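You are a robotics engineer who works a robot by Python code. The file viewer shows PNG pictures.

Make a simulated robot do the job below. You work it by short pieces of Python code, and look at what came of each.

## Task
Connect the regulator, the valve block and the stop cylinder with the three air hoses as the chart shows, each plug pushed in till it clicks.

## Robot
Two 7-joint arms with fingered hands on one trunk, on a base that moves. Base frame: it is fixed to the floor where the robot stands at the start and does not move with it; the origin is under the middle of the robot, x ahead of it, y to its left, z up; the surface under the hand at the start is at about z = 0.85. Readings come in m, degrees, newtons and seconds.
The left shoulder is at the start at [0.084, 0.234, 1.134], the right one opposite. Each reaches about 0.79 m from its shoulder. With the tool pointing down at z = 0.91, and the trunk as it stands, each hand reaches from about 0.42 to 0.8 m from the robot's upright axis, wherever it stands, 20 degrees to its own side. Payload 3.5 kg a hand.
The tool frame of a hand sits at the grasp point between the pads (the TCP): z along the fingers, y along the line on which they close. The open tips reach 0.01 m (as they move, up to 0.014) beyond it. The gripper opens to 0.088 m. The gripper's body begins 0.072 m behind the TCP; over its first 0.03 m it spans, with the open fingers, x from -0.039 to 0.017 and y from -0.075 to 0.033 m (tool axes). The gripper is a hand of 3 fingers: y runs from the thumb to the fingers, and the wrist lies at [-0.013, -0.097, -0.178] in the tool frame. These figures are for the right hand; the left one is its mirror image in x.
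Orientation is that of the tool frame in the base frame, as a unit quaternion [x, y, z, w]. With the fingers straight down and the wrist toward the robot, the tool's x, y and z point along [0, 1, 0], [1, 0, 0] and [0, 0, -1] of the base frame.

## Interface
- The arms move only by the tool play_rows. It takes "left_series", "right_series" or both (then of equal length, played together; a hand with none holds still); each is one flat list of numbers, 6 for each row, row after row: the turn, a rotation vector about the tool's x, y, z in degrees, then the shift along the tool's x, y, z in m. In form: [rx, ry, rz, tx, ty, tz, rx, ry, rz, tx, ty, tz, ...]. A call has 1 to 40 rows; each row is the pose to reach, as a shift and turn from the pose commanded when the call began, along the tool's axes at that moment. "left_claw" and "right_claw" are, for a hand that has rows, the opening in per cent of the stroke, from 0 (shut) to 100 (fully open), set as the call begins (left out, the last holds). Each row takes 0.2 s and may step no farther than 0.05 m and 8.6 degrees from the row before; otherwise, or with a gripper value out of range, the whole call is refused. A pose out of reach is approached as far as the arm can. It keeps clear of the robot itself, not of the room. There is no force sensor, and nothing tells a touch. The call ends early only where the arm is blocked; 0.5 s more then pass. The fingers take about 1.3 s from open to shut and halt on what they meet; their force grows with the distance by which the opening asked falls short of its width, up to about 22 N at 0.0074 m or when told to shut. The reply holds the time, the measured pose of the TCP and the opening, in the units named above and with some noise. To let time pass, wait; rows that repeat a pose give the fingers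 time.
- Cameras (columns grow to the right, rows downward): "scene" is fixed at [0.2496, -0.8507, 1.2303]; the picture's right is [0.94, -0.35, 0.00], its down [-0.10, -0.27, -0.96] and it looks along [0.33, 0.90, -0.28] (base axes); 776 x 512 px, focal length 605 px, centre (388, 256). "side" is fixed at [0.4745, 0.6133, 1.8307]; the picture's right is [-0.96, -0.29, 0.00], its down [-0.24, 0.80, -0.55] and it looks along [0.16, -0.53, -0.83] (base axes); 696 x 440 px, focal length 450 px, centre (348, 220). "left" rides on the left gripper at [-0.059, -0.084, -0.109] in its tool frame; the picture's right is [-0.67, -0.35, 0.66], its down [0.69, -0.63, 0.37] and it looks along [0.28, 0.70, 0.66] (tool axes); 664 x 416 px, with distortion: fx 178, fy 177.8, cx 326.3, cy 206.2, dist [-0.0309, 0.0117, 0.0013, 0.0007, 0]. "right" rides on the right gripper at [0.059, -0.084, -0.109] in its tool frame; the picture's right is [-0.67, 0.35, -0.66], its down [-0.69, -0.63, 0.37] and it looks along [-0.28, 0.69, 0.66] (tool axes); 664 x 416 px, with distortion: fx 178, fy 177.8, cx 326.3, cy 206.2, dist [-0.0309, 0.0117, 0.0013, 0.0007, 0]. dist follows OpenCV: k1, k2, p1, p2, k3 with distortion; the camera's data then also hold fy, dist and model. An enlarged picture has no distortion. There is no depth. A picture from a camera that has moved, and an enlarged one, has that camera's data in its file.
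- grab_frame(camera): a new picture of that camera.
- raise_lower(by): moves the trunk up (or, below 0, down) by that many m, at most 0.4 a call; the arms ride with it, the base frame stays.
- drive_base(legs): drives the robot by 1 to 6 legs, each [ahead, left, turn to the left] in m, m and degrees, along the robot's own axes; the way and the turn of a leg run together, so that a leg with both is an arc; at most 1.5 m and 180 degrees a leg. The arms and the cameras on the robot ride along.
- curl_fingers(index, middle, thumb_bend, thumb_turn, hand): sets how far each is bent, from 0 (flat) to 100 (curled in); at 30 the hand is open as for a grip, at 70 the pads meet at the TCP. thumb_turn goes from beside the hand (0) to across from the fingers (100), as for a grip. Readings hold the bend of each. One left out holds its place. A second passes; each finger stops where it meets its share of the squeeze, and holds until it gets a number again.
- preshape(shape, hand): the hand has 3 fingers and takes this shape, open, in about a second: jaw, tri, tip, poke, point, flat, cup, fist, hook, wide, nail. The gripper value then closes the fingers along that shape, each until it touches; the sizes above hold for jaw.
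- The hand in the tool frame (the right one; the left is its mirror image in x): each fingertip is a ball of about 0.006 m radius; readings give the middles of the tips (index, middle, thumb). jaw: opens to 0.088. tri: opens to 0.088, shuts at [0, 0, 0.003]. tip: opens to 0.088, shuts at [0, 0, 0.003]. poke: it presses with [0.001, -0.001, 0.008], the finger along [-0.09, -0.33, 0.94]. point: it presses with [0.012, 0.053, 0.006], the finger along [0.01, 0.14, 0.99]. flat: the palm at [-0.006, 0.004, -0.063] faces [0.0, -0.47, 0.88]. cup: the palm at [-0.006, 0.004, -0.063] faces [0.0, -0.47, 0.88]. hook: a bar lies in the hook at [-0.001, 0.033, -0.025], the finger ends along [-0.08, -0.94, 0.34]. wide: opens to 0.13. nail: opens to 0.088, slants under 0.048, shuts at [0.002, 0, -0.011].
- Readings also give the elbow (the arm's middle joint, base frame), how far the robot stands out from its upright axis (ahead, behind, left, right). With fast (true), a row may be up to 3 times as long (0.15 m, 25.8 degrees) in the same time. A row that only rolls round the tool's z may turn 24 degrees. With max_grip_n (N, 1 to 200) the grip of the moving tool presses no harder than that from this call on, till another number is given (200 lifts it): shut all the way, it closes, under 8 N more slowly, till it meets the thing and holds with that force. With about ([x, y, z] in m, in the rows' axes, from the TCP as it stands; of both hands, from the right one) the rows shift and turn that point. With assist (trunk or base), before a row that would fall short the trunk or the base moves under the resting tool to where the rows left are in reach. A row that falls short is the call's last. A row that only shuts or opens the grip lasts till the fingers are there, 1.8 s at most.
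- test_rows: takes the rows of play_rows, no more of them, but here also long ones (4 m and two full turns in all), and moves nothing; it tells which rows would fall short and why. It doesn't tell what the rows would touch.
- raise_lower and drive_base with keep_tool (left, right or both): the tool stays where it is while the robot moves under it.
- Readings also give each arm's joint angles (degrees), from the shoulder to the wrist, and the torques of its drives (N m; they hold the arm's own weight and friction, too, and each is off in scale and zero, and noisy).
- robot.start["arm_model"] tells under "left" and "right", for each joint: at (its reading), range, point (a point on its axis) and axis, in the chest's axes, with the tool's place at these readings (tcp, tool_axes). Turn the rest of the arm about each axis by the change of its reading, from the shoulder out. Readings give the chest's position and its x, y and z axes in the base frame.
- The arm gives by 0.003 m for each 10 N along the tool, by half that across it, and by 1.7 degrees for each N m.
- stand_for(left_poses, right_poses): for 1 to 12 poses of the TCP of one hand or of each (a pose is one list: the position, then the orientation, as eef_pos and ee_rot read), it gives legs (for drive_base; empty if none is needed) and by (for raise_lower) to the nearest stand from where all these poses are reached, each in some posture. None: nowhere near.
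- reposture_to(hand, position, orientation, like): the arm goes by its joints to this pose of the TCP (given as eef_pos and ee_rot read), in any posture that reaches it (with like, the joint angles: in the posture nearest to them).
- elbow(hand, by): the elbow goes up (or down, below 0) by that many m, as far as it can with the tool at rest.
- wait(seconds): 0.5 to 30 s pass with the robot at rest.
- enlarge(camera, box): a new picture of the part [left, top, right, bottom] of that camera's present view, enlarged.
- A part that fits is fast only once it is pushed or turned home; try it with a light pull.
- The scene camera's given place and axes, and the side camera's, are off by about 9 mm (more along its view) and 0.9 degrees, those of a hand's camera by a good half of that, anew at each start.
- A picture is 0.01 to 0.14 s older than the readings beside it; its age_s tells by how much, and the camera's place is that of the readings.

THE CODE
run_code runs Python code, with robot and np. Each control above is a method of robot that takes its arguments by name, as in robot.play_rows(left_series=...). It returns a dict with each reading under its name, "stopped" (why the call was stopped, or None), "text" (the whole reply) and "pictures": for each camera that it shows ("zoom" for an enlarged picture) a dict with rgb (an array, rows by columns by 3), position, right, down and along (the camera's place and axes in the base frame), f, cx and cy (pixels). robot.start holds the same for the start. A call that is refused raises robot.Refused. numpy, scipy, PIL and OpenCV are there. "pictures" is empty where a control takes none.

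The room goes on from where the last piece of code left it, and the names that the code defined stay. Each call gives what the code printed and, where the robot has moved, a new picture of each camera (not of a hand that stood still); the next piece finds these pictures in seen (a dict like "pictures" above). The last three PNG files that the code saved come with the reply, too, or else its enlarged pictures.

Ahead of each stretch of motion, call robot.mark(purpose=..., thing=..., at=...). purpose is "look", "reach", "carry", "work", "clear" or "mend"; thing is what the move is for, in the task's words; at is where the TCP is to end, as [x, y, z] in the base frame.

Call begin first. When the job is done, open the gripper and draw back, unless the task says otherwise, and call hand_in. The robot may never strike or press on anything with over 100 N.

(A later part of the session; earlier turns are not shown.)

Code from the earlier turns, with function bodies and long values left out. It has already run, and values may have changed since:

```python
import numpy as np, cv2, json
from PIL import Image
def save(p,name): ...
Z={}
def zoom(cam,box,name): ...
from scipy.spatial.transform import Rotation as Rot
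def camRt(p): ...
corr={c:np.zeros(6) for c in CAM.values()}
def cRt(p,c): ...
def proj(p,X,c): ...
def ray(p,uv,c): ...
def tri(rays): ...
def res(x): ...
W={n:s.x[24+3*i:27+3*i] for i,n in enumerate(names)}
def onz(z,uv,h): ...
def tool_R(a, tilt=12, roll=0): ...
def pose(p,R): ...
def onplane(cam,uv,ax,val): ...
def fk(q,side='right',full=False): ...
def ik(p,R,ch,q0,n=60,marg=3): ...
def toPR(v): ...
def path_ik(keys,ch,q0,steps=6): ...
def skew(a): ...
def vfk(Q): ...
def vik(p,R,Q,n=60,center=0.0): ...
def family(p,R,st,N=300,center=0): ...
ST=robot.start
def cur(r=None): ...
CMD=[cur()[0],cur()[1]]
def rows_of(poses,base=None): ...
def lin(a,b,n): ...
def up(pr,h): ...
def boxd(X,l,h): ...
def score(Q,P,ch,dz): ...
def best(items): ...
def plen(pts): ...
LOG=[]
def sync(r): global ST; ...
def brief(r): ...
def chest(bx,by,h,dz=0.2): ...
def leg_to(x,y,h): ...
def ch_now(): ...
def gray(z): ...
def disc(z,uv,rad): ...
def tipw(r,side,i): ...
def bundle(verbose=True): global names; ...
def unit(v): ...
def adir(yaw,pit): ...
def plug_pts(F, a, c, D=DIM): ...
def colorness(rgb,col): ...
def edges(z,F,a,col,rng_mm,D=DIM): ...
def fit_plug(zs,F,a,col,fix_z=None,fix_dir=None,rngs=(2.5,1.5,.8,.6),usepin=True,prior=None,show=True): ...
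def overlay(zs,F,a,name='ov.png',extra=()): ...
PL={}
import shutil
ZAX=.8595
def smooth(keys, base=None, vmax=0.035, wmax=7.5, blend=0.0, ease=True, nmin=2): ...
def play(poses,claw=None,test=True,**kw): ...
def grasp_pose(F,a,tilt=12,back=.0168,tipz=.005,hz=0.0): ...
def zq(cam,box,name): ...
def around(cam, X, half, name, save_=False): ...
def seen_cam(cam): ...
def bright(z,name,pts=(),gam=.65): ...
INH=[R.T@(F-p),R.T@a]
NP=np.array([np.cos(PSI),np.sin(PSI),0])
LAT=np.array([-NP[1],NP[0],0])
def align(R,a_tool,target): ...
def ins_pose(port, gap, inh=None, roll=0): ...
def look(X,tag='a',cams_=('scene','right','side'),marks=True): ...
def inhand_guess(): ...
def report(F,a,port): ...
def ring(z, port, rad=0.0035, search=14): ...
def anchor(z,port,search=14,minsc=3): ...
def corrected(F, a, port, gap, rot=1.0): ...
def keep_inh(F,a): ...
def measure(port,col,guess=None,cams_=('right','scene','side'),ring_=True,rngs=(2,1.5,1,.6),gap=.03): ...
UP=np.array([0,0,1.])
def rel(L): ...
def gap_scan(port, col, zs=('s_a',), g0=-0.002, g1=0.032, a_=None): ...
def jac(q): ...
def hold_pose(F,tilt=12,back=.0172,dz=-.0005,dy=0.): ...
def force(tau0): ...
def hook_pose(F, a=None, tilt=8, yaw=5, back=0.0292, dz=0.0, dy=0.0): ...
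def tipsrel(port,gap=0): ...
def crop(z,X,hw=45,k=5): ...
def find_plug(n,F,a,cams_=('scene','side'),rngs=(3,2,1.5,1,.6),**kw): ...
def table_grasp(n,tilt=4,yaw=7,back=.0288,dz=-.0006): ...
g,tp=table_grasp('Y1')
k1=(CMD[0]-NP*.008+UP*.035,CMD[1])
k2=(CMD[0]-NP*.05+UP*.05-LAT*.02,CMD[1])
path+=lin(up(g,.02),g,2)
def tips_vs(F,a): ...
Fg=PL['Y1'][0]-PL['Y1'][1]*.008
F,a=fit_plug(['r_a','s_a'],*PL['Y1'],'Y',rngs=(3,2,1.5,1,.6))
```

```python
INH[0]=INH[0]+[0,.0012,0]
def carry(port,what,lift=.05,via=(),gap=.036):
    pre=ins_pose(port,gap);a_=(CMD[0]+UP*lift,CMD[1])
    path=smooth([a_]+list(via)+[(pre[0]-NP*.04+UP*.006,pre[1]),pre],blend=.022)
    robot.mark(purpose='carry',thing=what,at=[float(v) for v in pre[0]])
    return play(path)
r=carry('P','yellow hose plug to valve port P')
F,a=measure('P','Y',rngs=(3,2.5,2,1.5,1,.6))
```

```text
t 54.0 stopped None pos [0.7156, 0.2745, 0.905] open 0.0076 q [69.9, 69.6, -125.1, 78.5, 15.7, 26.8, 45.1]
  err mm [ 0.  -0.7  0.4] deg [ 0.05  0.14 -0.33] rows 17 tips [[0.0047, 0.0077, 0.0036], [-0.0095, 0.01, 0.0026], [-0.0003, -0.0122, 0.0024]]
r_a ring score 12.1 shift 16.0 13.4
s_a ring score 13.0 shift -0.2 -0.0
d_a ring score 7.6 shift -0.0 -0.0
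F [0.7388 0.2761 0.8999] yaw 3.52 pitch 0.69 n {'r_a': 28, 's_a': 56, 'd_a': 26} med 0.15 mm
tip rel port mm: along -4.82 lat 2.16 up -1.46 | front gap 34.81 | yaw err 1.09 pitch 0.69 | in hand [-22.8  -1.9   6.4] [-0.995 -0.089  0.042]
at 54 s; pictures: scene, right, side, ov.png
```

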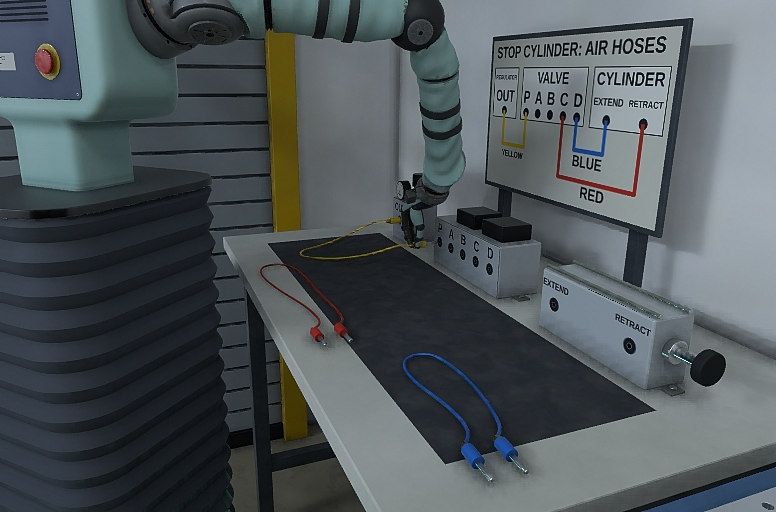

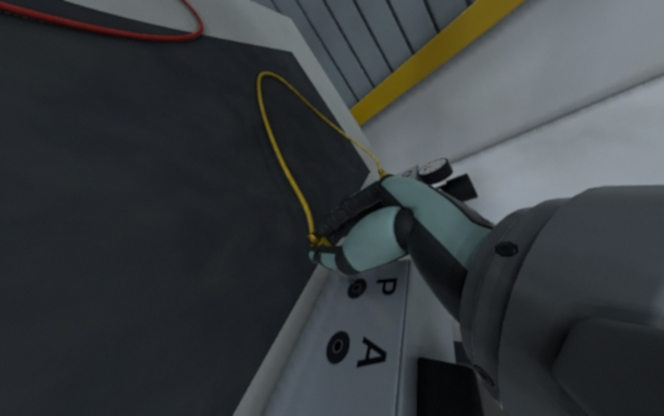

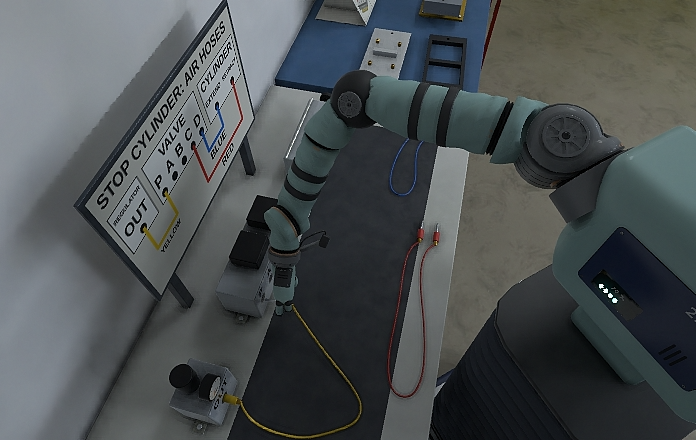

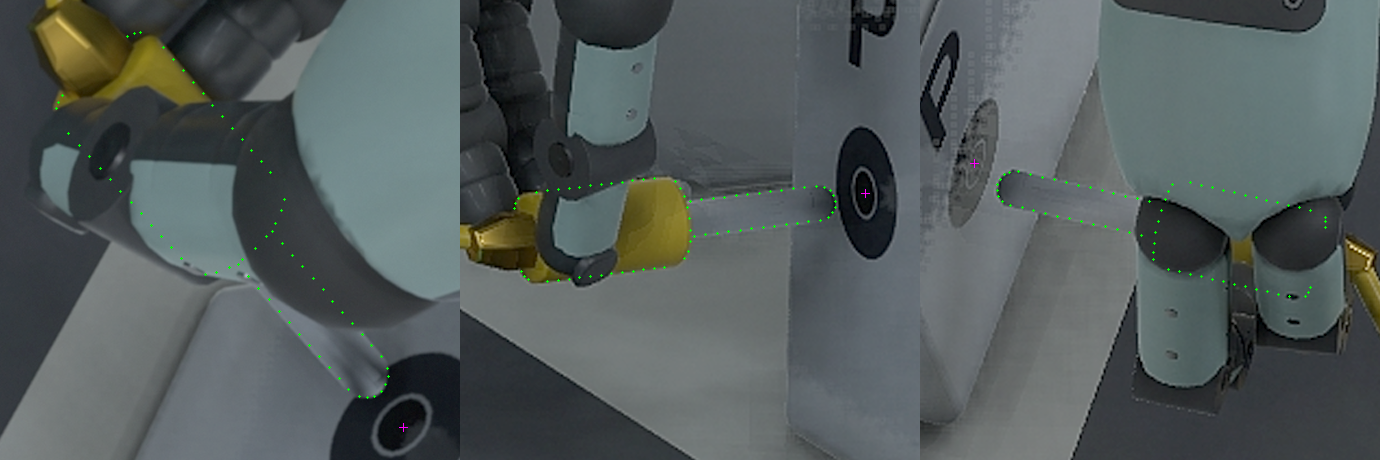

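```python
keep_inh(F,a)
t=corrected(F,a,'P',.0312,rot=.7)
robot.mark(purpose='work',thing='push yellow plug into P till it clicks',at=[float(v) for v in t[0]+NP*.031])
r=play(smooth([t],vmax=.004,wmax=3,ease=False))
def measure(port,col,guess=None,cams_=('right','scene','side'),ring_=True,rngs=(2,1.5,1,.6),gap=.03):
    zs=[]
    for c in cams_:
        k={'scene':'s','right':'r','side':'d','left':'l'}[c]+'_a';around(c,W[port]-NP*gap,0,k);zs.append(k)
        if ring_: anchor(k,port,26 if c=='right' else 4,5)
    F,a=fit_plug(zs,*(guess or inhand_guess()),col,show=False,rngs=rngs)
    overlay(zs,F,a,extra=[W[port]]);report(F,a,port);return F,a
F,a=measure('P','Y',guess=(W['P']-NP*.0312,NP),rngs=(2.5,2,1.5,1,.6))
```

```text
t 54.8 stopped None pos [0.7192, 0.2732, 0.9065] open 0.0076 q [70.4, 69.3, -126.0, 77.6, 15.3, 28.0, 45.9]
  err mm [-0.1 -0.7  0. ] deg [0.04 0.12 0.09] rows 2 tips [[0.0056, 0.0083, 0.0043], [-0.0095, 0.01, 0.0026], [-0.0003, -0.0124, 0.0021]]
r_a ring score 12.7 shift 3.6 10.2
s_a ring score 12.6 shift -0.0 0.2
d_a ring score 7.3 shift -0.0 0.2
F [0.7423 0.2745 0.9019] yaw 2.68 pitch 1.16 n {'r_a': 30, 's_a': 55, 'd_a': 27} med 0.11 mm
tip rel port mm: along -1.38 lat 0.00 up 0.78 | front gap 31.38 | yaw err 0.26 pitch 1.16 | in hand [-22.8  -2.    5.7] [-0.995 -0.097  0.025]
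at 55 s; pictures: scene, right, side, ov.png
```

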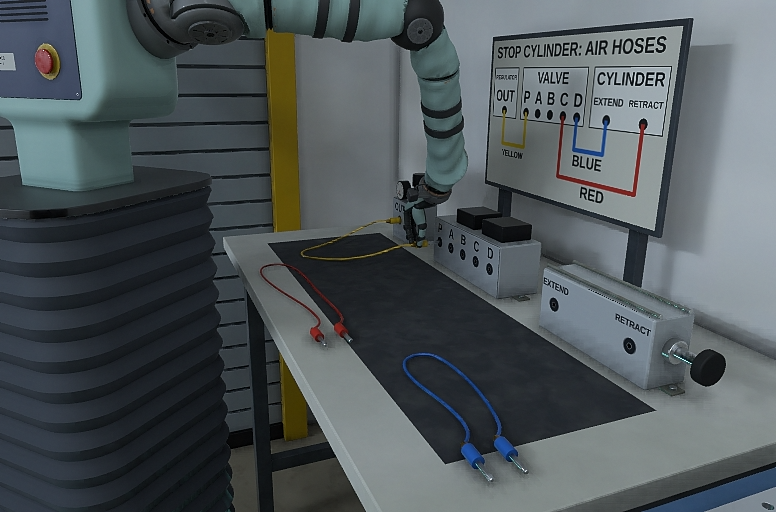

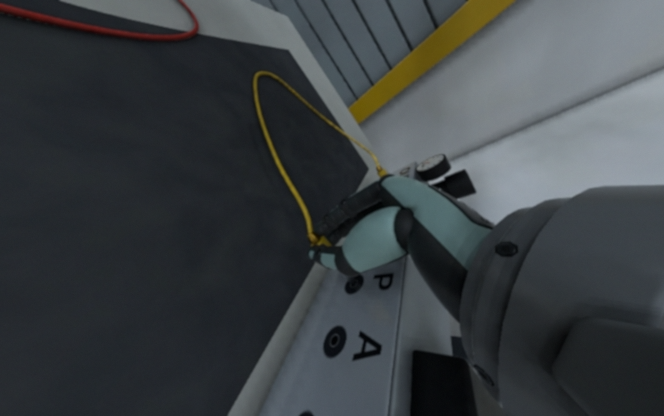

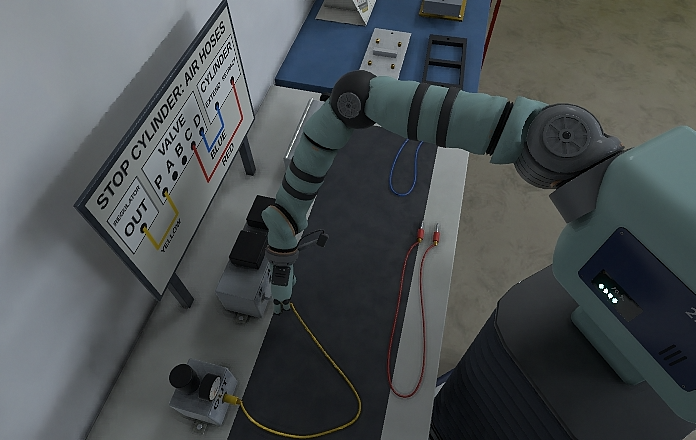

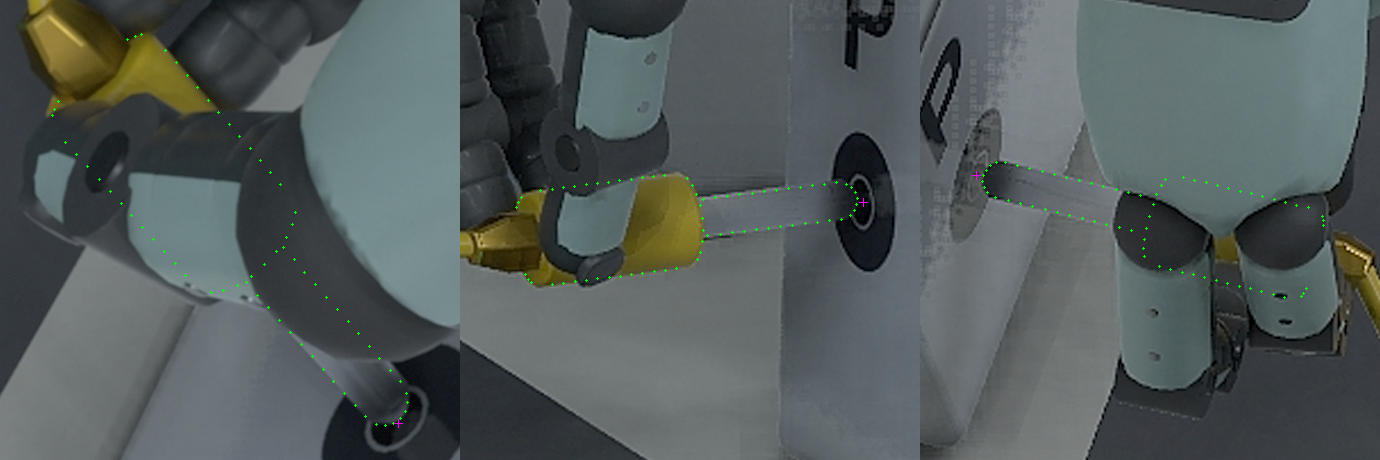

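```python
for a_,b_ in [((283,172),(342,146)),((216,231),(306,231))]:
    X=tri([ray(Z['l_valve'],a_,corr['left']),ray(Z['d_valve'],b_,corr['side'])]);print('cap corner',((X-W['P'])@np.c_[NP,LAT,UP]*1e3).round(1))
keep_inh(F,a)
r=play(rel([(.6,0,-.8),(4,0,-.8),(9,0,-.6),(14,0,-.3),(18,0,-.2)]))
look(W['P']-NP*.03,cams_=('scene','right'));gp=gap_scan('P','Y',('s_a',));tipsrel('P',gp);print(ST['right_joint torques'])
```

```text
cap corner [  15.6 -108.2   75.6]
cap corner [ 15.9 -41.   82.2]
t 56.3 stopped None pos [0.7358, 0.2738, 0.907] open 0.009 q [70.3, 67.2, -127.0, 71.9, 13.8, 32.7, 46.8]
  err mm [-1.5 -0.9  0.7] deg [-0.19  0.1   0.09] rows 5 tips [[0.0056, 0.0083, 0.0043], [-0.0095, 0.01, 0.0026], [0.0013, -0.0119, 0.0019]]
s_a gap 17.7 mm score 24.7
tips rel F [array([-26.4,   7.1,   0.8]), array([-11.6,  10.3,   3.2]), array([-20.2, -12.6,   3.3])]
[11.94, 6.73, 2.16, -2.98, 0.06, -0.32, -0.03]
at 56 s; pictures: scene, right, side, s_a.png, r_a.png
```

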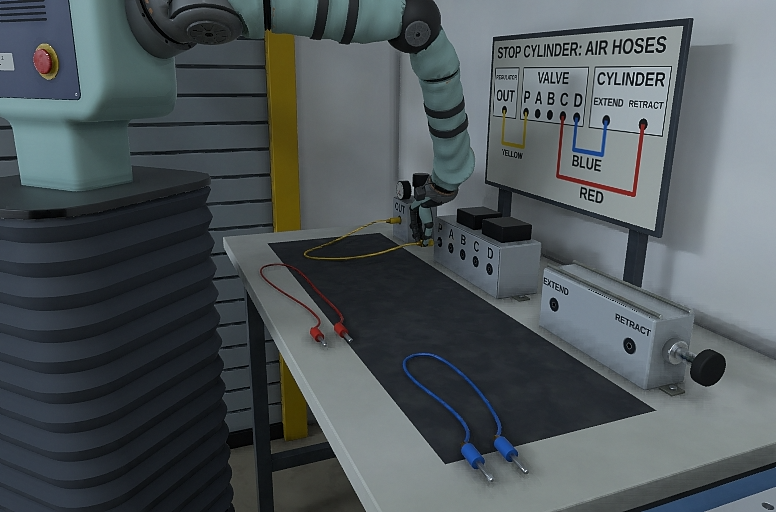

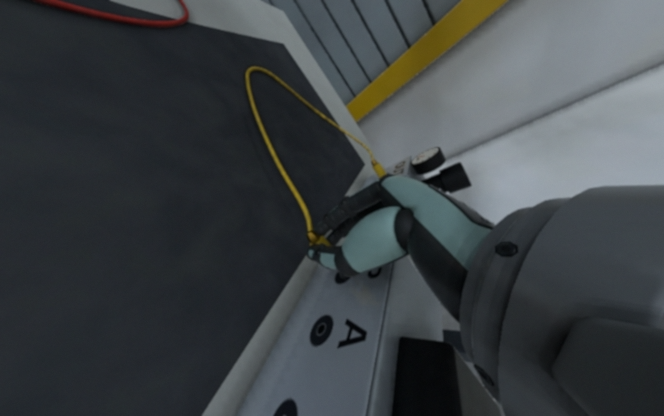

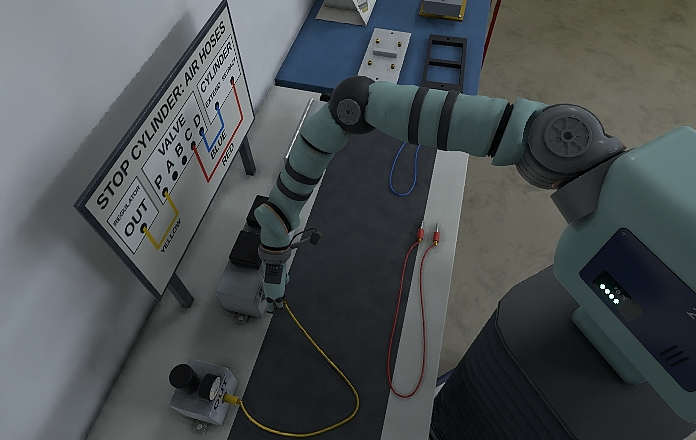

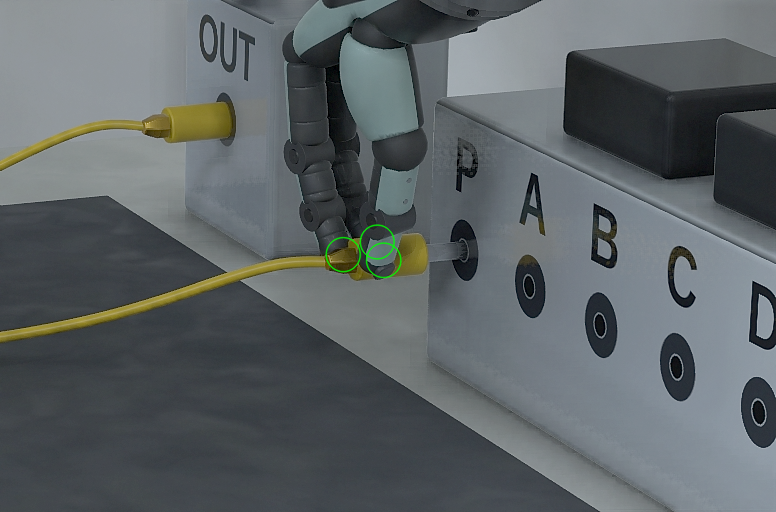

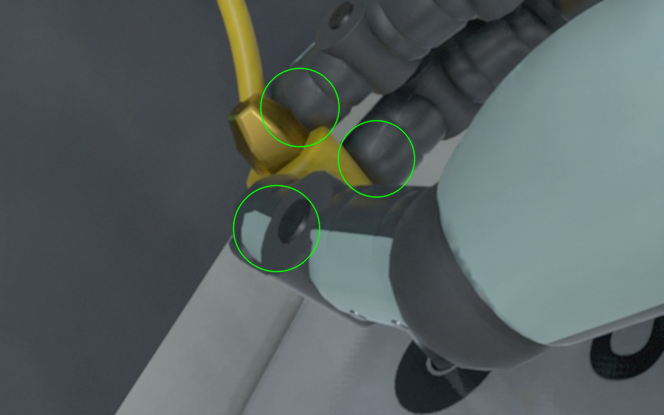

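```python
tau0=np.array(LOG[-2]['right_joint torques'])
r=play(rel([(0,0,0),(2,0,0),(6,0,0),(11,0,0),(16,0,0),(21,0,0),(25,0,0),(27,0,0)]),claw=0,max_grip_n=200);force(tau0)
look(W['P']-NP*.03,cams_=('scene','right'));gp=gap_scan('P','Y',('s_a',));tipsrel('P',gp)
```

```text
t 58.2 stopped None pos [0.7524, 0.2765, 0.9077] open 0.0062 q [69.3, 63.6, -128.1, 62.8, 11.2, 40.3, 47.8]
  err mm [-11.9   0.7   1.4] deg [-0.    0.57  0.55] rows 8 tips [[0.0051, 0.0082, 0.0037], [-0.01, 0.008, 0.0014], [0.0016, -0.0088, 0.0025]]
force N along 25.0 lat 2.6 up -2.7 [  6.73   6.54   0.89 -10.13   0.84  -3.88  -0.7 ]
s_a gap 0.4 mm score 22.0
tips rel F [array([-26.6,   9. ,   2.2]), array([-11.7,  10.5,   5.1]), array([-21.3,  -7.5,   3.3])]
at 58 s; pictures: scene, right, left, side, s_a.png, r_a.png
```

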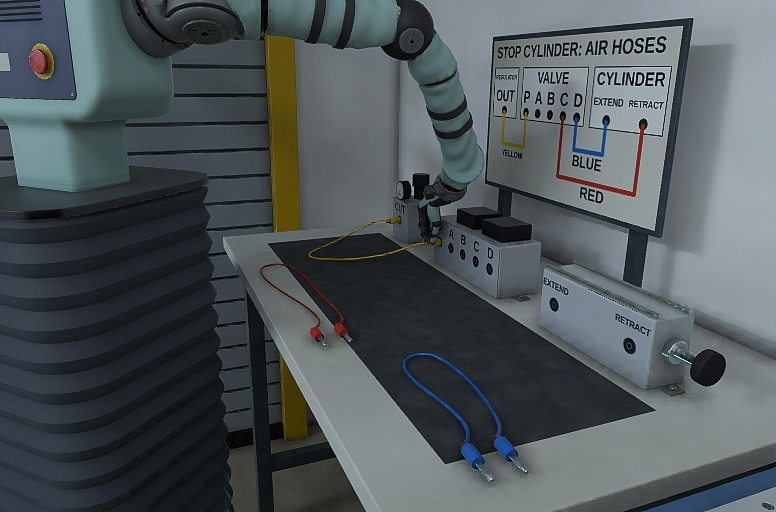

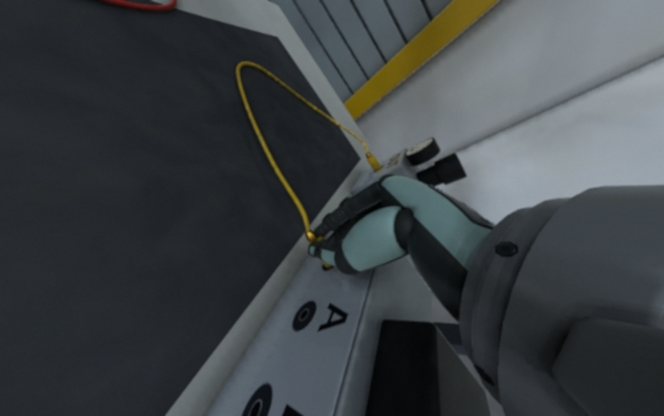

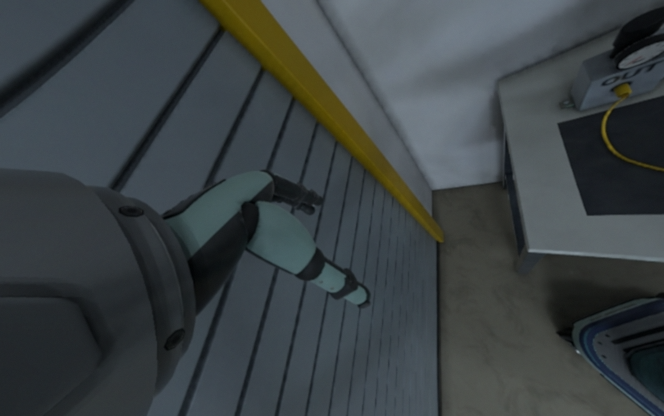

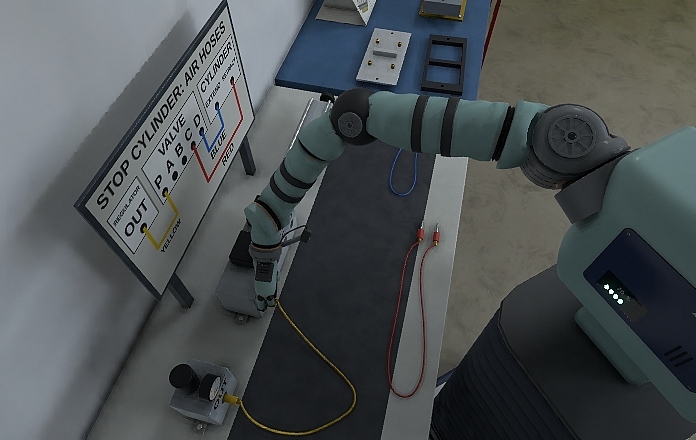

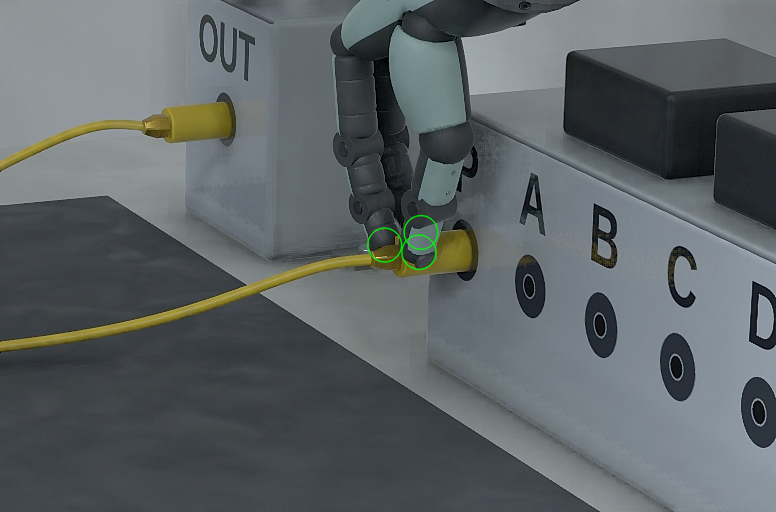

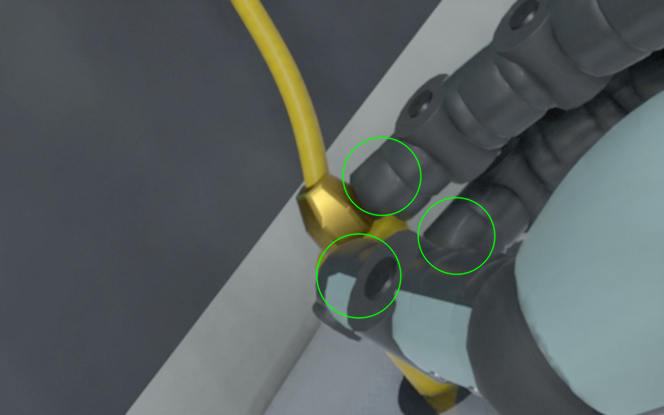

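```python
robot.mark(purpose='work',thing='light pull on yellow plug in P',at=[float(v) for v in CMD[0]-NP*.016])
r=play(rel([(-6,0,0),(-12,0,0),(-15.5,0,0)]));force(tau0)
around('scene',W['P']-NP*.03,0,'s_a');gp=gap_scan('P','Y',('s_a',))
robot.mark(purpose='clear',thing='yellow plug in P',at=[float(v) for v in CMD[0]-NP*.04+UP*.05])
r=play([tuple(CMD)],claw=30)
look(W['P']-NP*.03,cams_=('scene',));gp=gap_scan('P','Y',('s_a',))
for n,a0 in (('R1',[-.03,-1,0]),('R2',[-.03,-1,0]),('B1',[-.03,-1,0]),('B2',[-.03,-1,0])):
    a0=unit(a0);find_plug(n,W[n]-a0*.027,a0,rngs=(4,3,2,1.5,1,.6),fix_z=ZAX);shutil.copy('ov.png','ov_%s.png'%n)
Image.fromarray(np.vstack([np.hstack([np.array(Image.open('ov_%s.png'%n)) for n in p_]) for p_ in (('R1','R2'),('B1','B2'))])).resize((1380,690)).save('ov.png')
import os
for n in ('R1','R2','B1','B2'): os.remove('ov_%s.png'%n)
```

```text
t 59.3 stopped None pos [0.75, 0.2753, 0.9084] open 0.0061 q [70.2, 66.0, -127.3, 68.0, 12.4, 35.6, 47.5]
  err mm [1.2 0.2 2.1] deg [0.05 0.   0.09] rows 3 tips [[0.004, 0.0057, 0.0022], [-0.0089, 0.0081, 0.0023], [0.0003, -0.0094, 0.0017]]
force N along -1.2 lat 0.5 up -3.8 [-1.9  -1.26 -1.12  0.93 -0.07 -0.01  0.06]
s_a gap 0.6 mm score 20.4
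t 60.6 stopped None pos [0.7491, 0.2747, 0.9055] open 0.027 q [69.9, 65.9, -127.2, 68.0, 12.5, 35.5, 47.4]
  err mm [ 0.3 -0.4 -0.8] deg [0.04 0.12 0.09] rows 1 tips [[0.0042, 0.0186, 0.0031], [-0.0088, 0.0183, 0.003], [0.0001, -0.0195, 0.0027]]
s_a gap 0.5 mm score 24.2
F [ 0.4389 -0.025   0.8595] yaw -85.06 pitch 0.00 n {'s_p': 67, 'd_p': 68} med 0.10 mm
F [ 0.4779 -0.0217  0.8595] yaw -85.02 pitch 0.00 n {'s_p': 69, 'd_p': 70} med 0.10 mm
F [ 0.5195 -0.3779  0.8595] yaw -90.56 pitch -0.00 n {'s_p': 68, 'd_p': 0} med 0.09 mm
F [ 0.5588 -0.3782  0.8595] yaw -90.30 pitch -0.00 n {'s_p': 66, 'd_p': 10} med 0.08 mm
at 61 s; pictures: scene, right, left, side, s_a.png, ov.png
```

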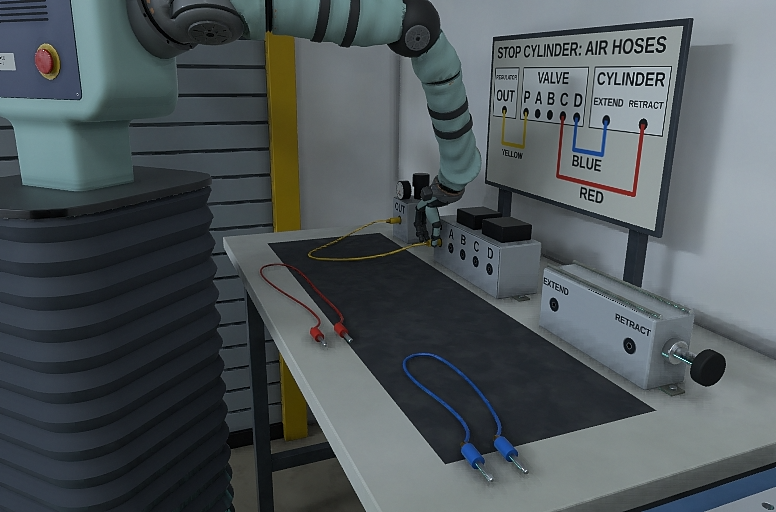

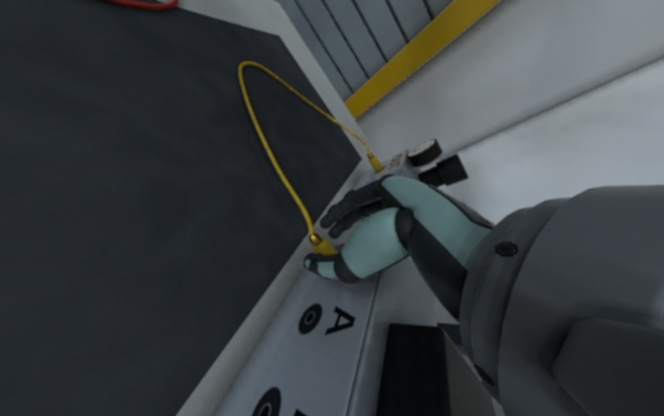

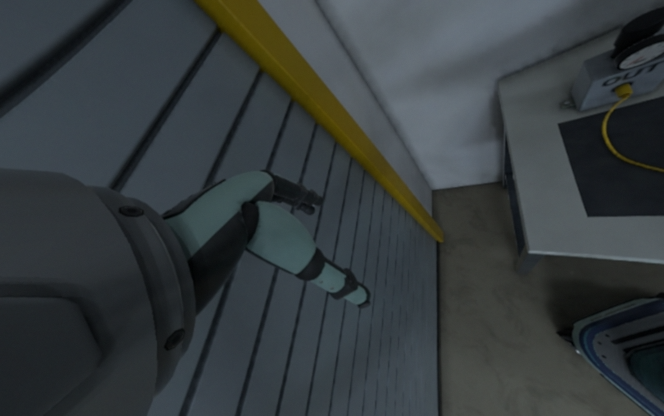

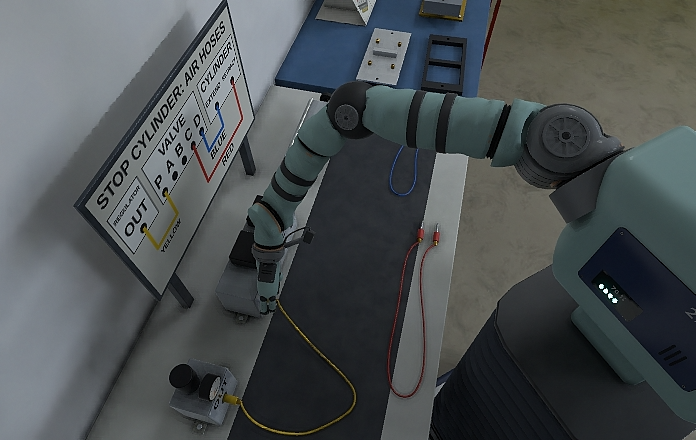

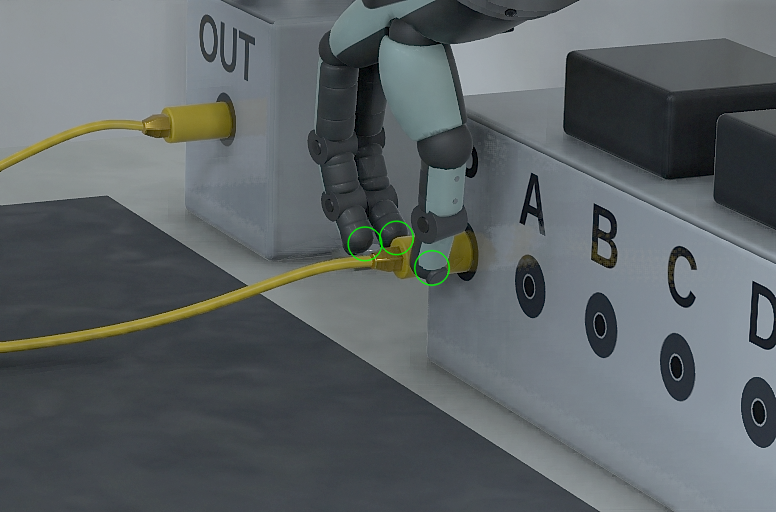

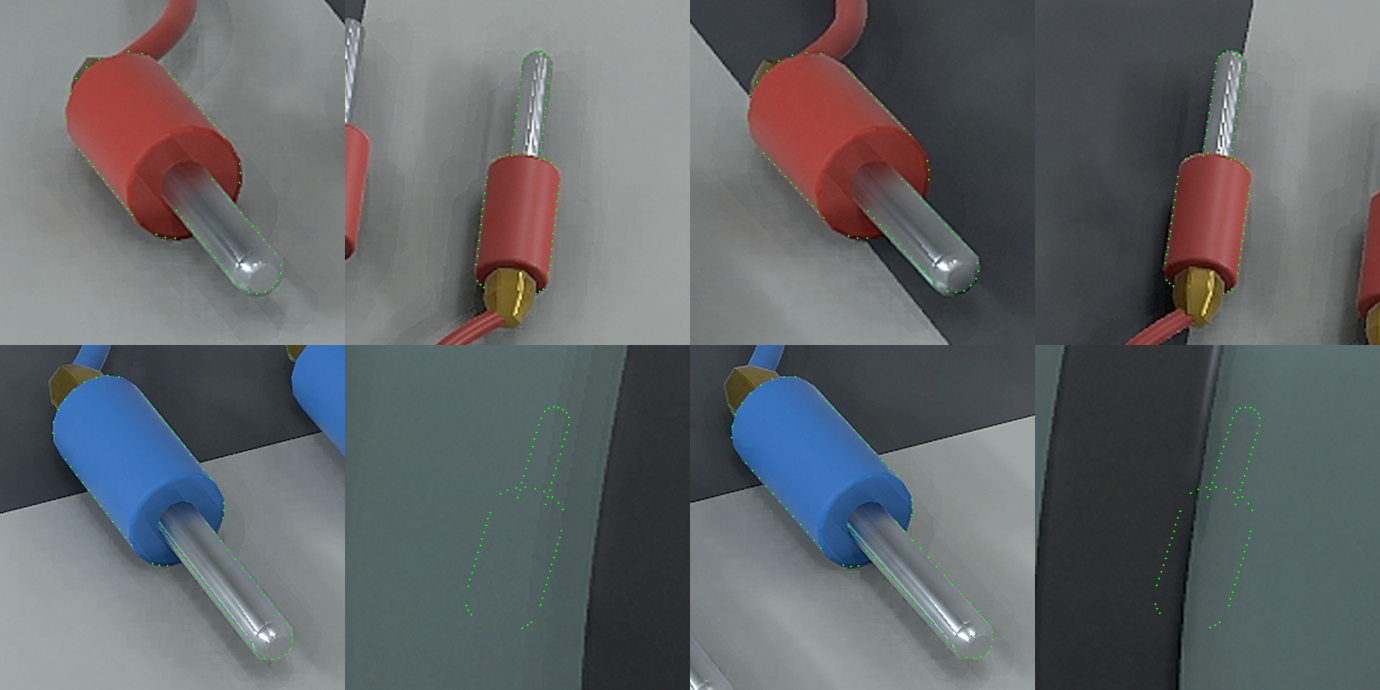

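```python
for n in ('B1','B2'): PL[n]=fit_plug(['s_blue','d_blue'],*PL[n],'B',fix_z=ZAX,show=False)
GP={n:table_grasp(n,tilt=5,dz=-.0009)[0] for n in ('R1','R2','B1','B2')}
def IP(port,gap): return hook_pose(W[port]-NP*gap,NP,5,7,.0288,0)[0]
def virt(pr,st):
    bx,by,bh=ST['robot x, y, heading'];Rz=Rot.from_euler('z',bh-st[2],degrees=True).as_matrix()
    return np.array([bx,by,0])+Rz@(pr[0]-[st[0],st[1],0]),Rz@pr[1]
def seg(n,port):
    g=GP[n];pre=IP(port,.076)
    return [up(g,.06),g,up(g,.05)]+lin(up(g,.05),pre,3)+[IP(port,-.012),up(IP(port,.03),.05)]
def trial(st,pairs,start=None):
    keys=[];prev=start or (CMD[0]-NP*.03+UP*.05,CMD[1]);keys.append(prev)
    for n,port in pairs:
        S_=[virt(k,st) for k in seg(n,port)];keys+=lin(prev,S_[0],3)[:-1]+S_;prev=S_[-1]
    try: t=robot.test_rows(right_series=rows_of(keys))['text'].split('\n')[0]
    except robot.Refused as e: t='REF '+str(e)
    return t[:170]
here=tuple(ST['robot x, y, heading'])
print('here R2 C',trial(here,[('R2','C')]))
print('here R1 C',trial(here,[('R1','C')]))
for st in [(.15,0,25),(.15,.05,25),(.15,0,35),(.15,-.05,35),(.14,0,45),(.15,.05,35),(.15,.1,25)]:
    print(st,'blue',trial(st,[('B2','EXT'),('B1','D')]))
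    print(st,'R1 RET',trial(st,[('R1','RET')]))
    print(st,'R2 RET',trial(st,[('R2','RET')]))
```

```text
F [ 0.5195 -0.3777  0.8595] yaw -90.52 pitch 0.00 n {'s_blue': 70, 'd_blue': 64} med 0.11 mm
F [ 0.5588 -0.3781  0.8595] yaw -90.42 pitch 0.00 n {'s_blue': 62, 'd_blue': 66} med 0.10 mm
here R2 C every row is in reach
here R1 C every row is in reach
(0.15, 0, 25) blue every row is in reach
(0.15, 0, 25) R1 RET right hand would fall short: row 10 (row 10: the arm is stretched; short by 0.008 m and 0.0 degrees; another posture of the arm reaches the last pose; with assist the rob
(0.15, 0, 25) R2 RET right hand would fall short: row 10 (row 10: the arm is stretched; short by 0.008 m and 0.0 degrees; another posture of the arm reaches the last pose; with assist the rob
(0.15, 0.05, 25) blue every row is in reach
(0.15, 0.05, 25) R1 RET right hand would fall short: row 10 (row 10: the arm is stretched; short by 0.027 m and 0.0 degrees; another posture of the arm reaches the last pose; with assist the rob
(0.15, 0.05, 25) R2 RET right hand would fall short: row 10 (row 10: the arm is stretched; short by 0.027 m and 0.0 degrees; another posture of the arm reaches the last pose; with assist the rob
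(0.15, 0, 35) blue every row is in reach
(0.15, 0, 35) R1 RET every row is in reach
(0.15, 0, 35) R2 RET every row is in reach
(0.15, -0.05, 35) blue every row is in reach
(0.15, -0.05, 35) R1 RET every row is in reach
(0.15, -0.05, 35) R2 RET every row is in reach
(0.14, 0, 45) blue every row is in reach
(0.14, 0, 45) R1 RET right hand would fall short: row 9, 10, 11 (row 9: joint 7 at its end (1 is at the shoulder); short by 0.105 m and 24.0 degrees; another posture of the arm reaches the la
(0.14, 0, 45) R2 RET right hand would fall short: row 9, 10, 11 (row 9: joint 7 at its end (1 is at the shoulder); short by 0.104 m and 26.0 degrees; another posture of the arm reaches the la
(0.15, 0.05, 35) blue every row is in reach
(0.15, 0.05, 35) R1 RET right hand would fall short: row 9, 10, 11 (row 9: joint 7 at its end (1 is at the shoulder); short by 0.124 m and 29.0 degrees; another posture of the arm reaches the la
(0.15, 0.05, 35) R2 RET right hand would fall short: row 10 (row 10: the arm is stretched; short by 0.005 m and 0.0 degrees; another posture of the arm reaches the last pose; with assist the rob
(0.15, 0.1, 25) blue every row is in reach
(0.15, 0.1, 25) R1 RET right hand would fall short: row 10, 11 (row 10: the arm is stretched; short by 0.051 m and 0.0 degrees; another posture of the arm reaches the last pose; with assist the
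(0.15, 0.1, 25) R2 RET right hand would fall short: row 10, 11 (row 10: the arm is stretched; short by 0.051 m and 0.0 degrees; another posture of the arm reaches the last pose; with assist the
at 61 s; pictures: scene, side
```

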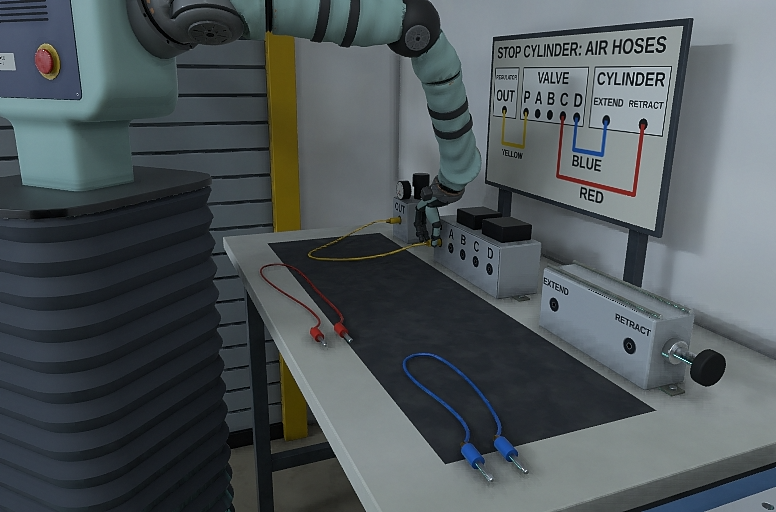

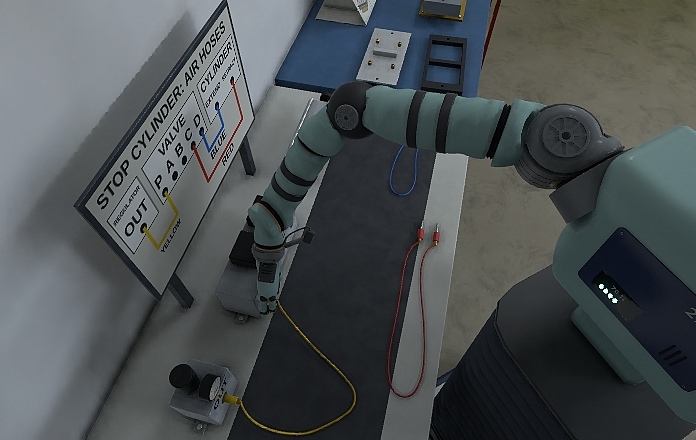

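```python
def reach(n,what,from_port=True,claw=28,**kw):
    g,tp=table_grasp(n,**{**dict(tilt=5,dz=-.0009),**kw})
    robot.mark(purpose='reach',thing=what,at=[float(v) for v in g[0]])
    keys=[(CMD[0]-NP*.008+UP*.033,CMD[1]),(CMD[0]-NP*.05+UP*.048-LAT*.015,CMD[1])] if from_port else []
    path=smooth(keys+[up(g,.06),up(g,.02)],blend=.016)+lin(up(g,.02),g,2)
    r=play(path,claw=claw);tips_vs(*PL[n]);look(PL[n][0]-PL[n][1]*.012,cams_=('scene','right'));return r
r=reach('R2','red hose plug')
for p_ in ('P','OUT'): around('scene',W[p_]-NP*.03,0,'s_g');gap_scan(p_,'Y',('s_g',))
```

```text
t 65.4 stopped None pos [0.4756, 0.0013, 0.8601] open 0.0257 q [-34.3, 79.5, -51.6, 126.8, -11.6, -73.6, 145.4]
  err mm [-0.7  0.1 -0.8] deg [0.13 0.1  0.29] rows 19 tips [[0.0055, 0.018, 0.0033], [-0.0088, 0.0183, 0.003], [-0.0004, -0.0201, 0.0017]]
tips rel F [array([-30.5,  16.9,  -3.4]), array([-16.5,  19. ,  -1.9]), array([-20. , -20.2,  -0.8])]
s_g gap 0.5 mm score 24.7
s_g gap 0.5 mm score 23.5
at 65 s; pictures: scene, right, side, s_a.png, r_a.png
```

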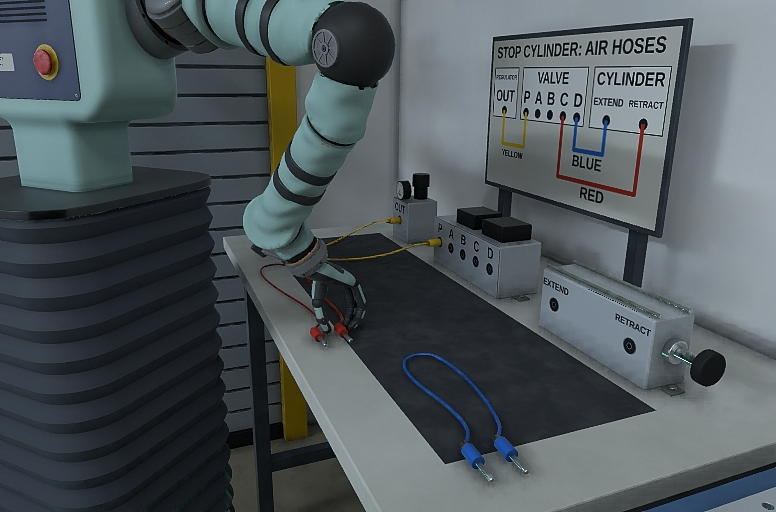

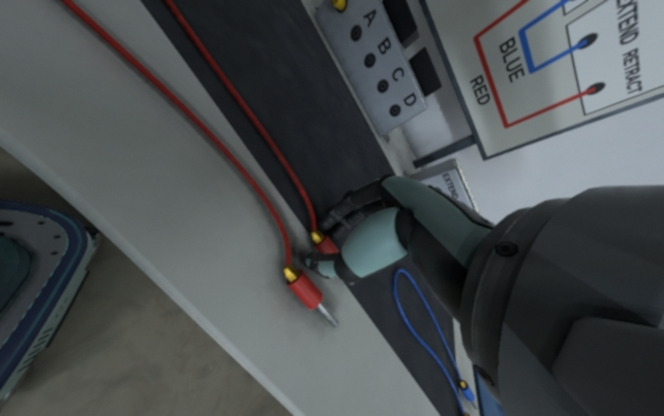

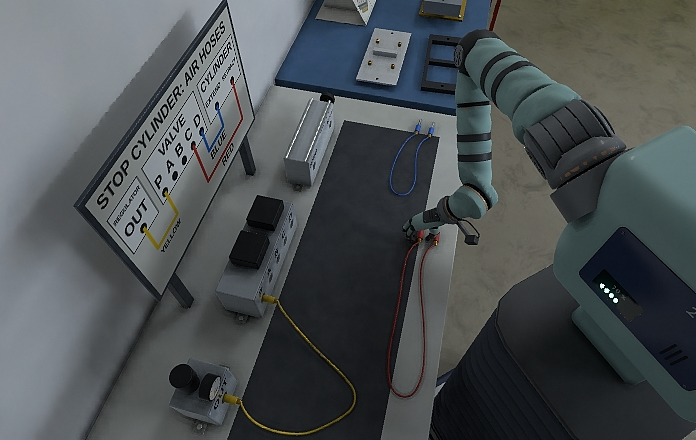

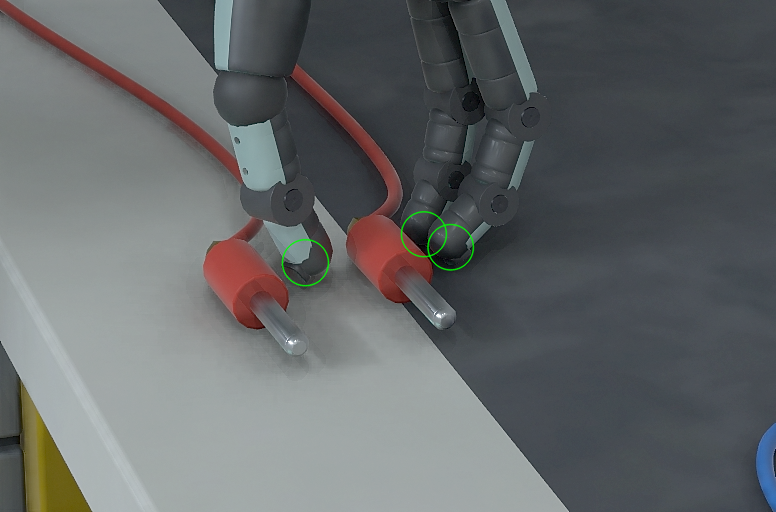

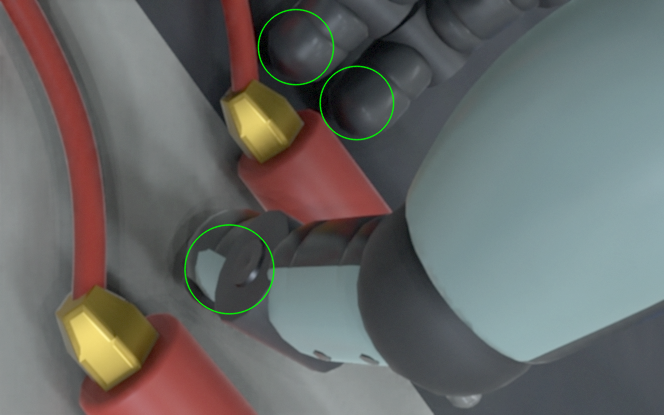

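```python
def tc_from(r):
    p,R=cur(r);Rc,tc=camRt(r['pictures']['right']);return R.T@Rc,R.T@(tc-p)
RTC,TTC=tc_from(robot.start);print(RTC.T,TTC,tc_from(ST)[1])
def lock(z,pr=None):
    p,R=pr or CMD;q=dict(Z[z]);Rc=R@RTC;q['position']=p+R@TTC;q['right'],q['down'],q['along']=Rc.T;Z[z]=q
def tips_cmd(F,a):
    a=unit([a[0],a[1],0]);l=np.array([-a[1],a[0],0]);o=[((CMD[0]+CMD[1]@np.array(ST['right_fingertips'][i])-F)@np.c_[a,l,UP]*1e3).round(1) for i in range(3)];print('tips rel F (hand camera)',o);return o
def hand_fit(n,guess=None):
    F,a=guess or PL[n];around('right',F-a*.006,0,'r_a');lock('r_a')
    F2,a2=fit_plug(['r_a'],F,a,n[0],fix_z=ZAX,rngs=(4,3,2,1.5,1,.6));print('shift mm',((F2-F)*1e3).round(1));tips_cmd(F2,a2);return F2,a2
F2,a2=hand_fit('R2')
```

```text
Traceback (most recent call last):
  File "code60", line 4, in <module>
    RTC,TTC=tc_from(robot.start);print(RTC.T,TTC,tc_from(ST)[1])
                                                 ~~~~~~~^^^^
  File "code60", line 3, in tc_from
    p,R=cur(r);Rc,tc=camRt(r['pictures']['right']);return R.T@Rc,R.T@(tc-p)
                           ~~~~~~~~~~~~~^^^^^^^^^
KeyError: 'right'
at 65 s; pictures: none, as the robot has not moved
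```

```python
print(RTC.T,TTC)
def lock(z,pr=None):
    p,R=pr or CMD;q=dict(Z[z]);Rc=R@RTC;q['position']=p+R@TTC;q['right'],q['down'],q['along']=Rc.T;Z[z]=q
def tips_cmd(F,a):
    a=unit([a[0],a[1],0]);l=np.array([-a[1],a[0],0]);o=[((CMD[0]+CMD[1]@np.array(ST['right_fingertips'][i])-F)@np.c_[a,l,UP]*1e3).round(1) for i in range(3)];print('tips rel F (hand camera)',o);return o
TTC=np.array([.059,-.084,-.109]) if np.linalg.norm(TTC-[.059,-.084,-.109])>.002 else TTC
def hand_fit(n,guess=None):
    F,a=guess or PL[n];around('right',F-a*.006,0,'r_a');lock('r_a')
    F2,a2=fit_plug(['r_a'],F,a,n[0],fix_z=ZAX,rngs=(4,3,2,1.5,1,.6),show=False);print('shift mm',((F2-F)*1e3).round(1));tips_cmd(F2,a2)
    overlay(['r_a'],F2,a2,extra=[CMD[0]+CMD[1]@np.array(v) for v in ST['right_fingertips']]);return F2,a2
F2,a2=hand_fit('R2')
```

```text
[[-0.6699  0.349  -0.6553]
 [-0.6858 -0.6291  0.366 ]
 [-0.2845  0.6945  0.6608]] [ 0.0581 -0.0818 -0.1101]
F [ 0.4771 -0.0217  0.8595] yaw -82.97 pitch -0.00 n {'r_a': 22} med 0.07 mm
shift mm [-0.8 -0.  -0. ]
tips rel F (hand camera) [array([-29.5,  19.5,  -2.5]), array([-15.4,  21. ,  -1. ]), array([-20.5, -18. ,   0. ])]
at 65 s; pictures: ov.png
```

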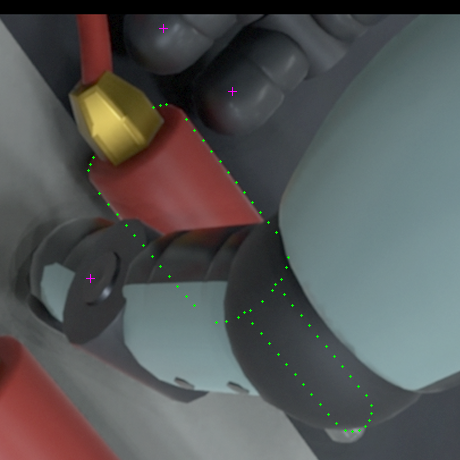

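```python
TTC=TTC+np.array([.0013,.0001,.0004])
def close(n):
    r=play([tuple(CMD)],claw=0,max_grip_n=8)
    Fg=PL[n][0]-PL[n][1]*.008
    for c,k in (('scene','s_a'),('right','r_a')): around(c,Fg,0,k)
    lock('r_a')
    F,a=fit_plug(['r_a','s_a'],*PL[n],n[0],rngs=(3,2,1.5,1,.6),show=False);tips_cmd(F,a)
    overlay(['r_a','s_a'],F,a,extra=[CMD[0]+CMD[1]@np.array(v) for v in ST['right_fingertips']])
    INH[:]=[CMD[1].T@(F-CMD[0]),CMD[1].T@a];print(INH)
close('R2')
```

```text
t 66.7 stopped None pos [0.4754, 0.0013, 0.8603] open 0.0092 q [-34.3, 79.5, -51.6, 126.9, -11.6, -73.6, 145.4]
  err mm [-0.9  0.1 -0.6] deg [0.13 0.1  0.29] rows 1 tips [[0.0047, 0.0084, 0.0029], [-0.0091, 0.0091, 0.0043], [-0.0006, -0.014, 0.0018]]
F [ 0.4767 -0.0206  0.8588] yaw -84.12 pitch 0.32 n {'r_a': 9, 's_a': 67} med 0.07 mm
tips rel F (hand camera) [array([-27. ,   9.6,  -1.2]), array([-13.3,  11.8,  -1.4]), array([-19.5, -12.1,   0.6])]
[array([-0.0212, -0.0041,  0.0041]), array([-0.991 , -0.1058,  0.0816])]
at 67 s; pictures: scene, right, side, ov.png
```

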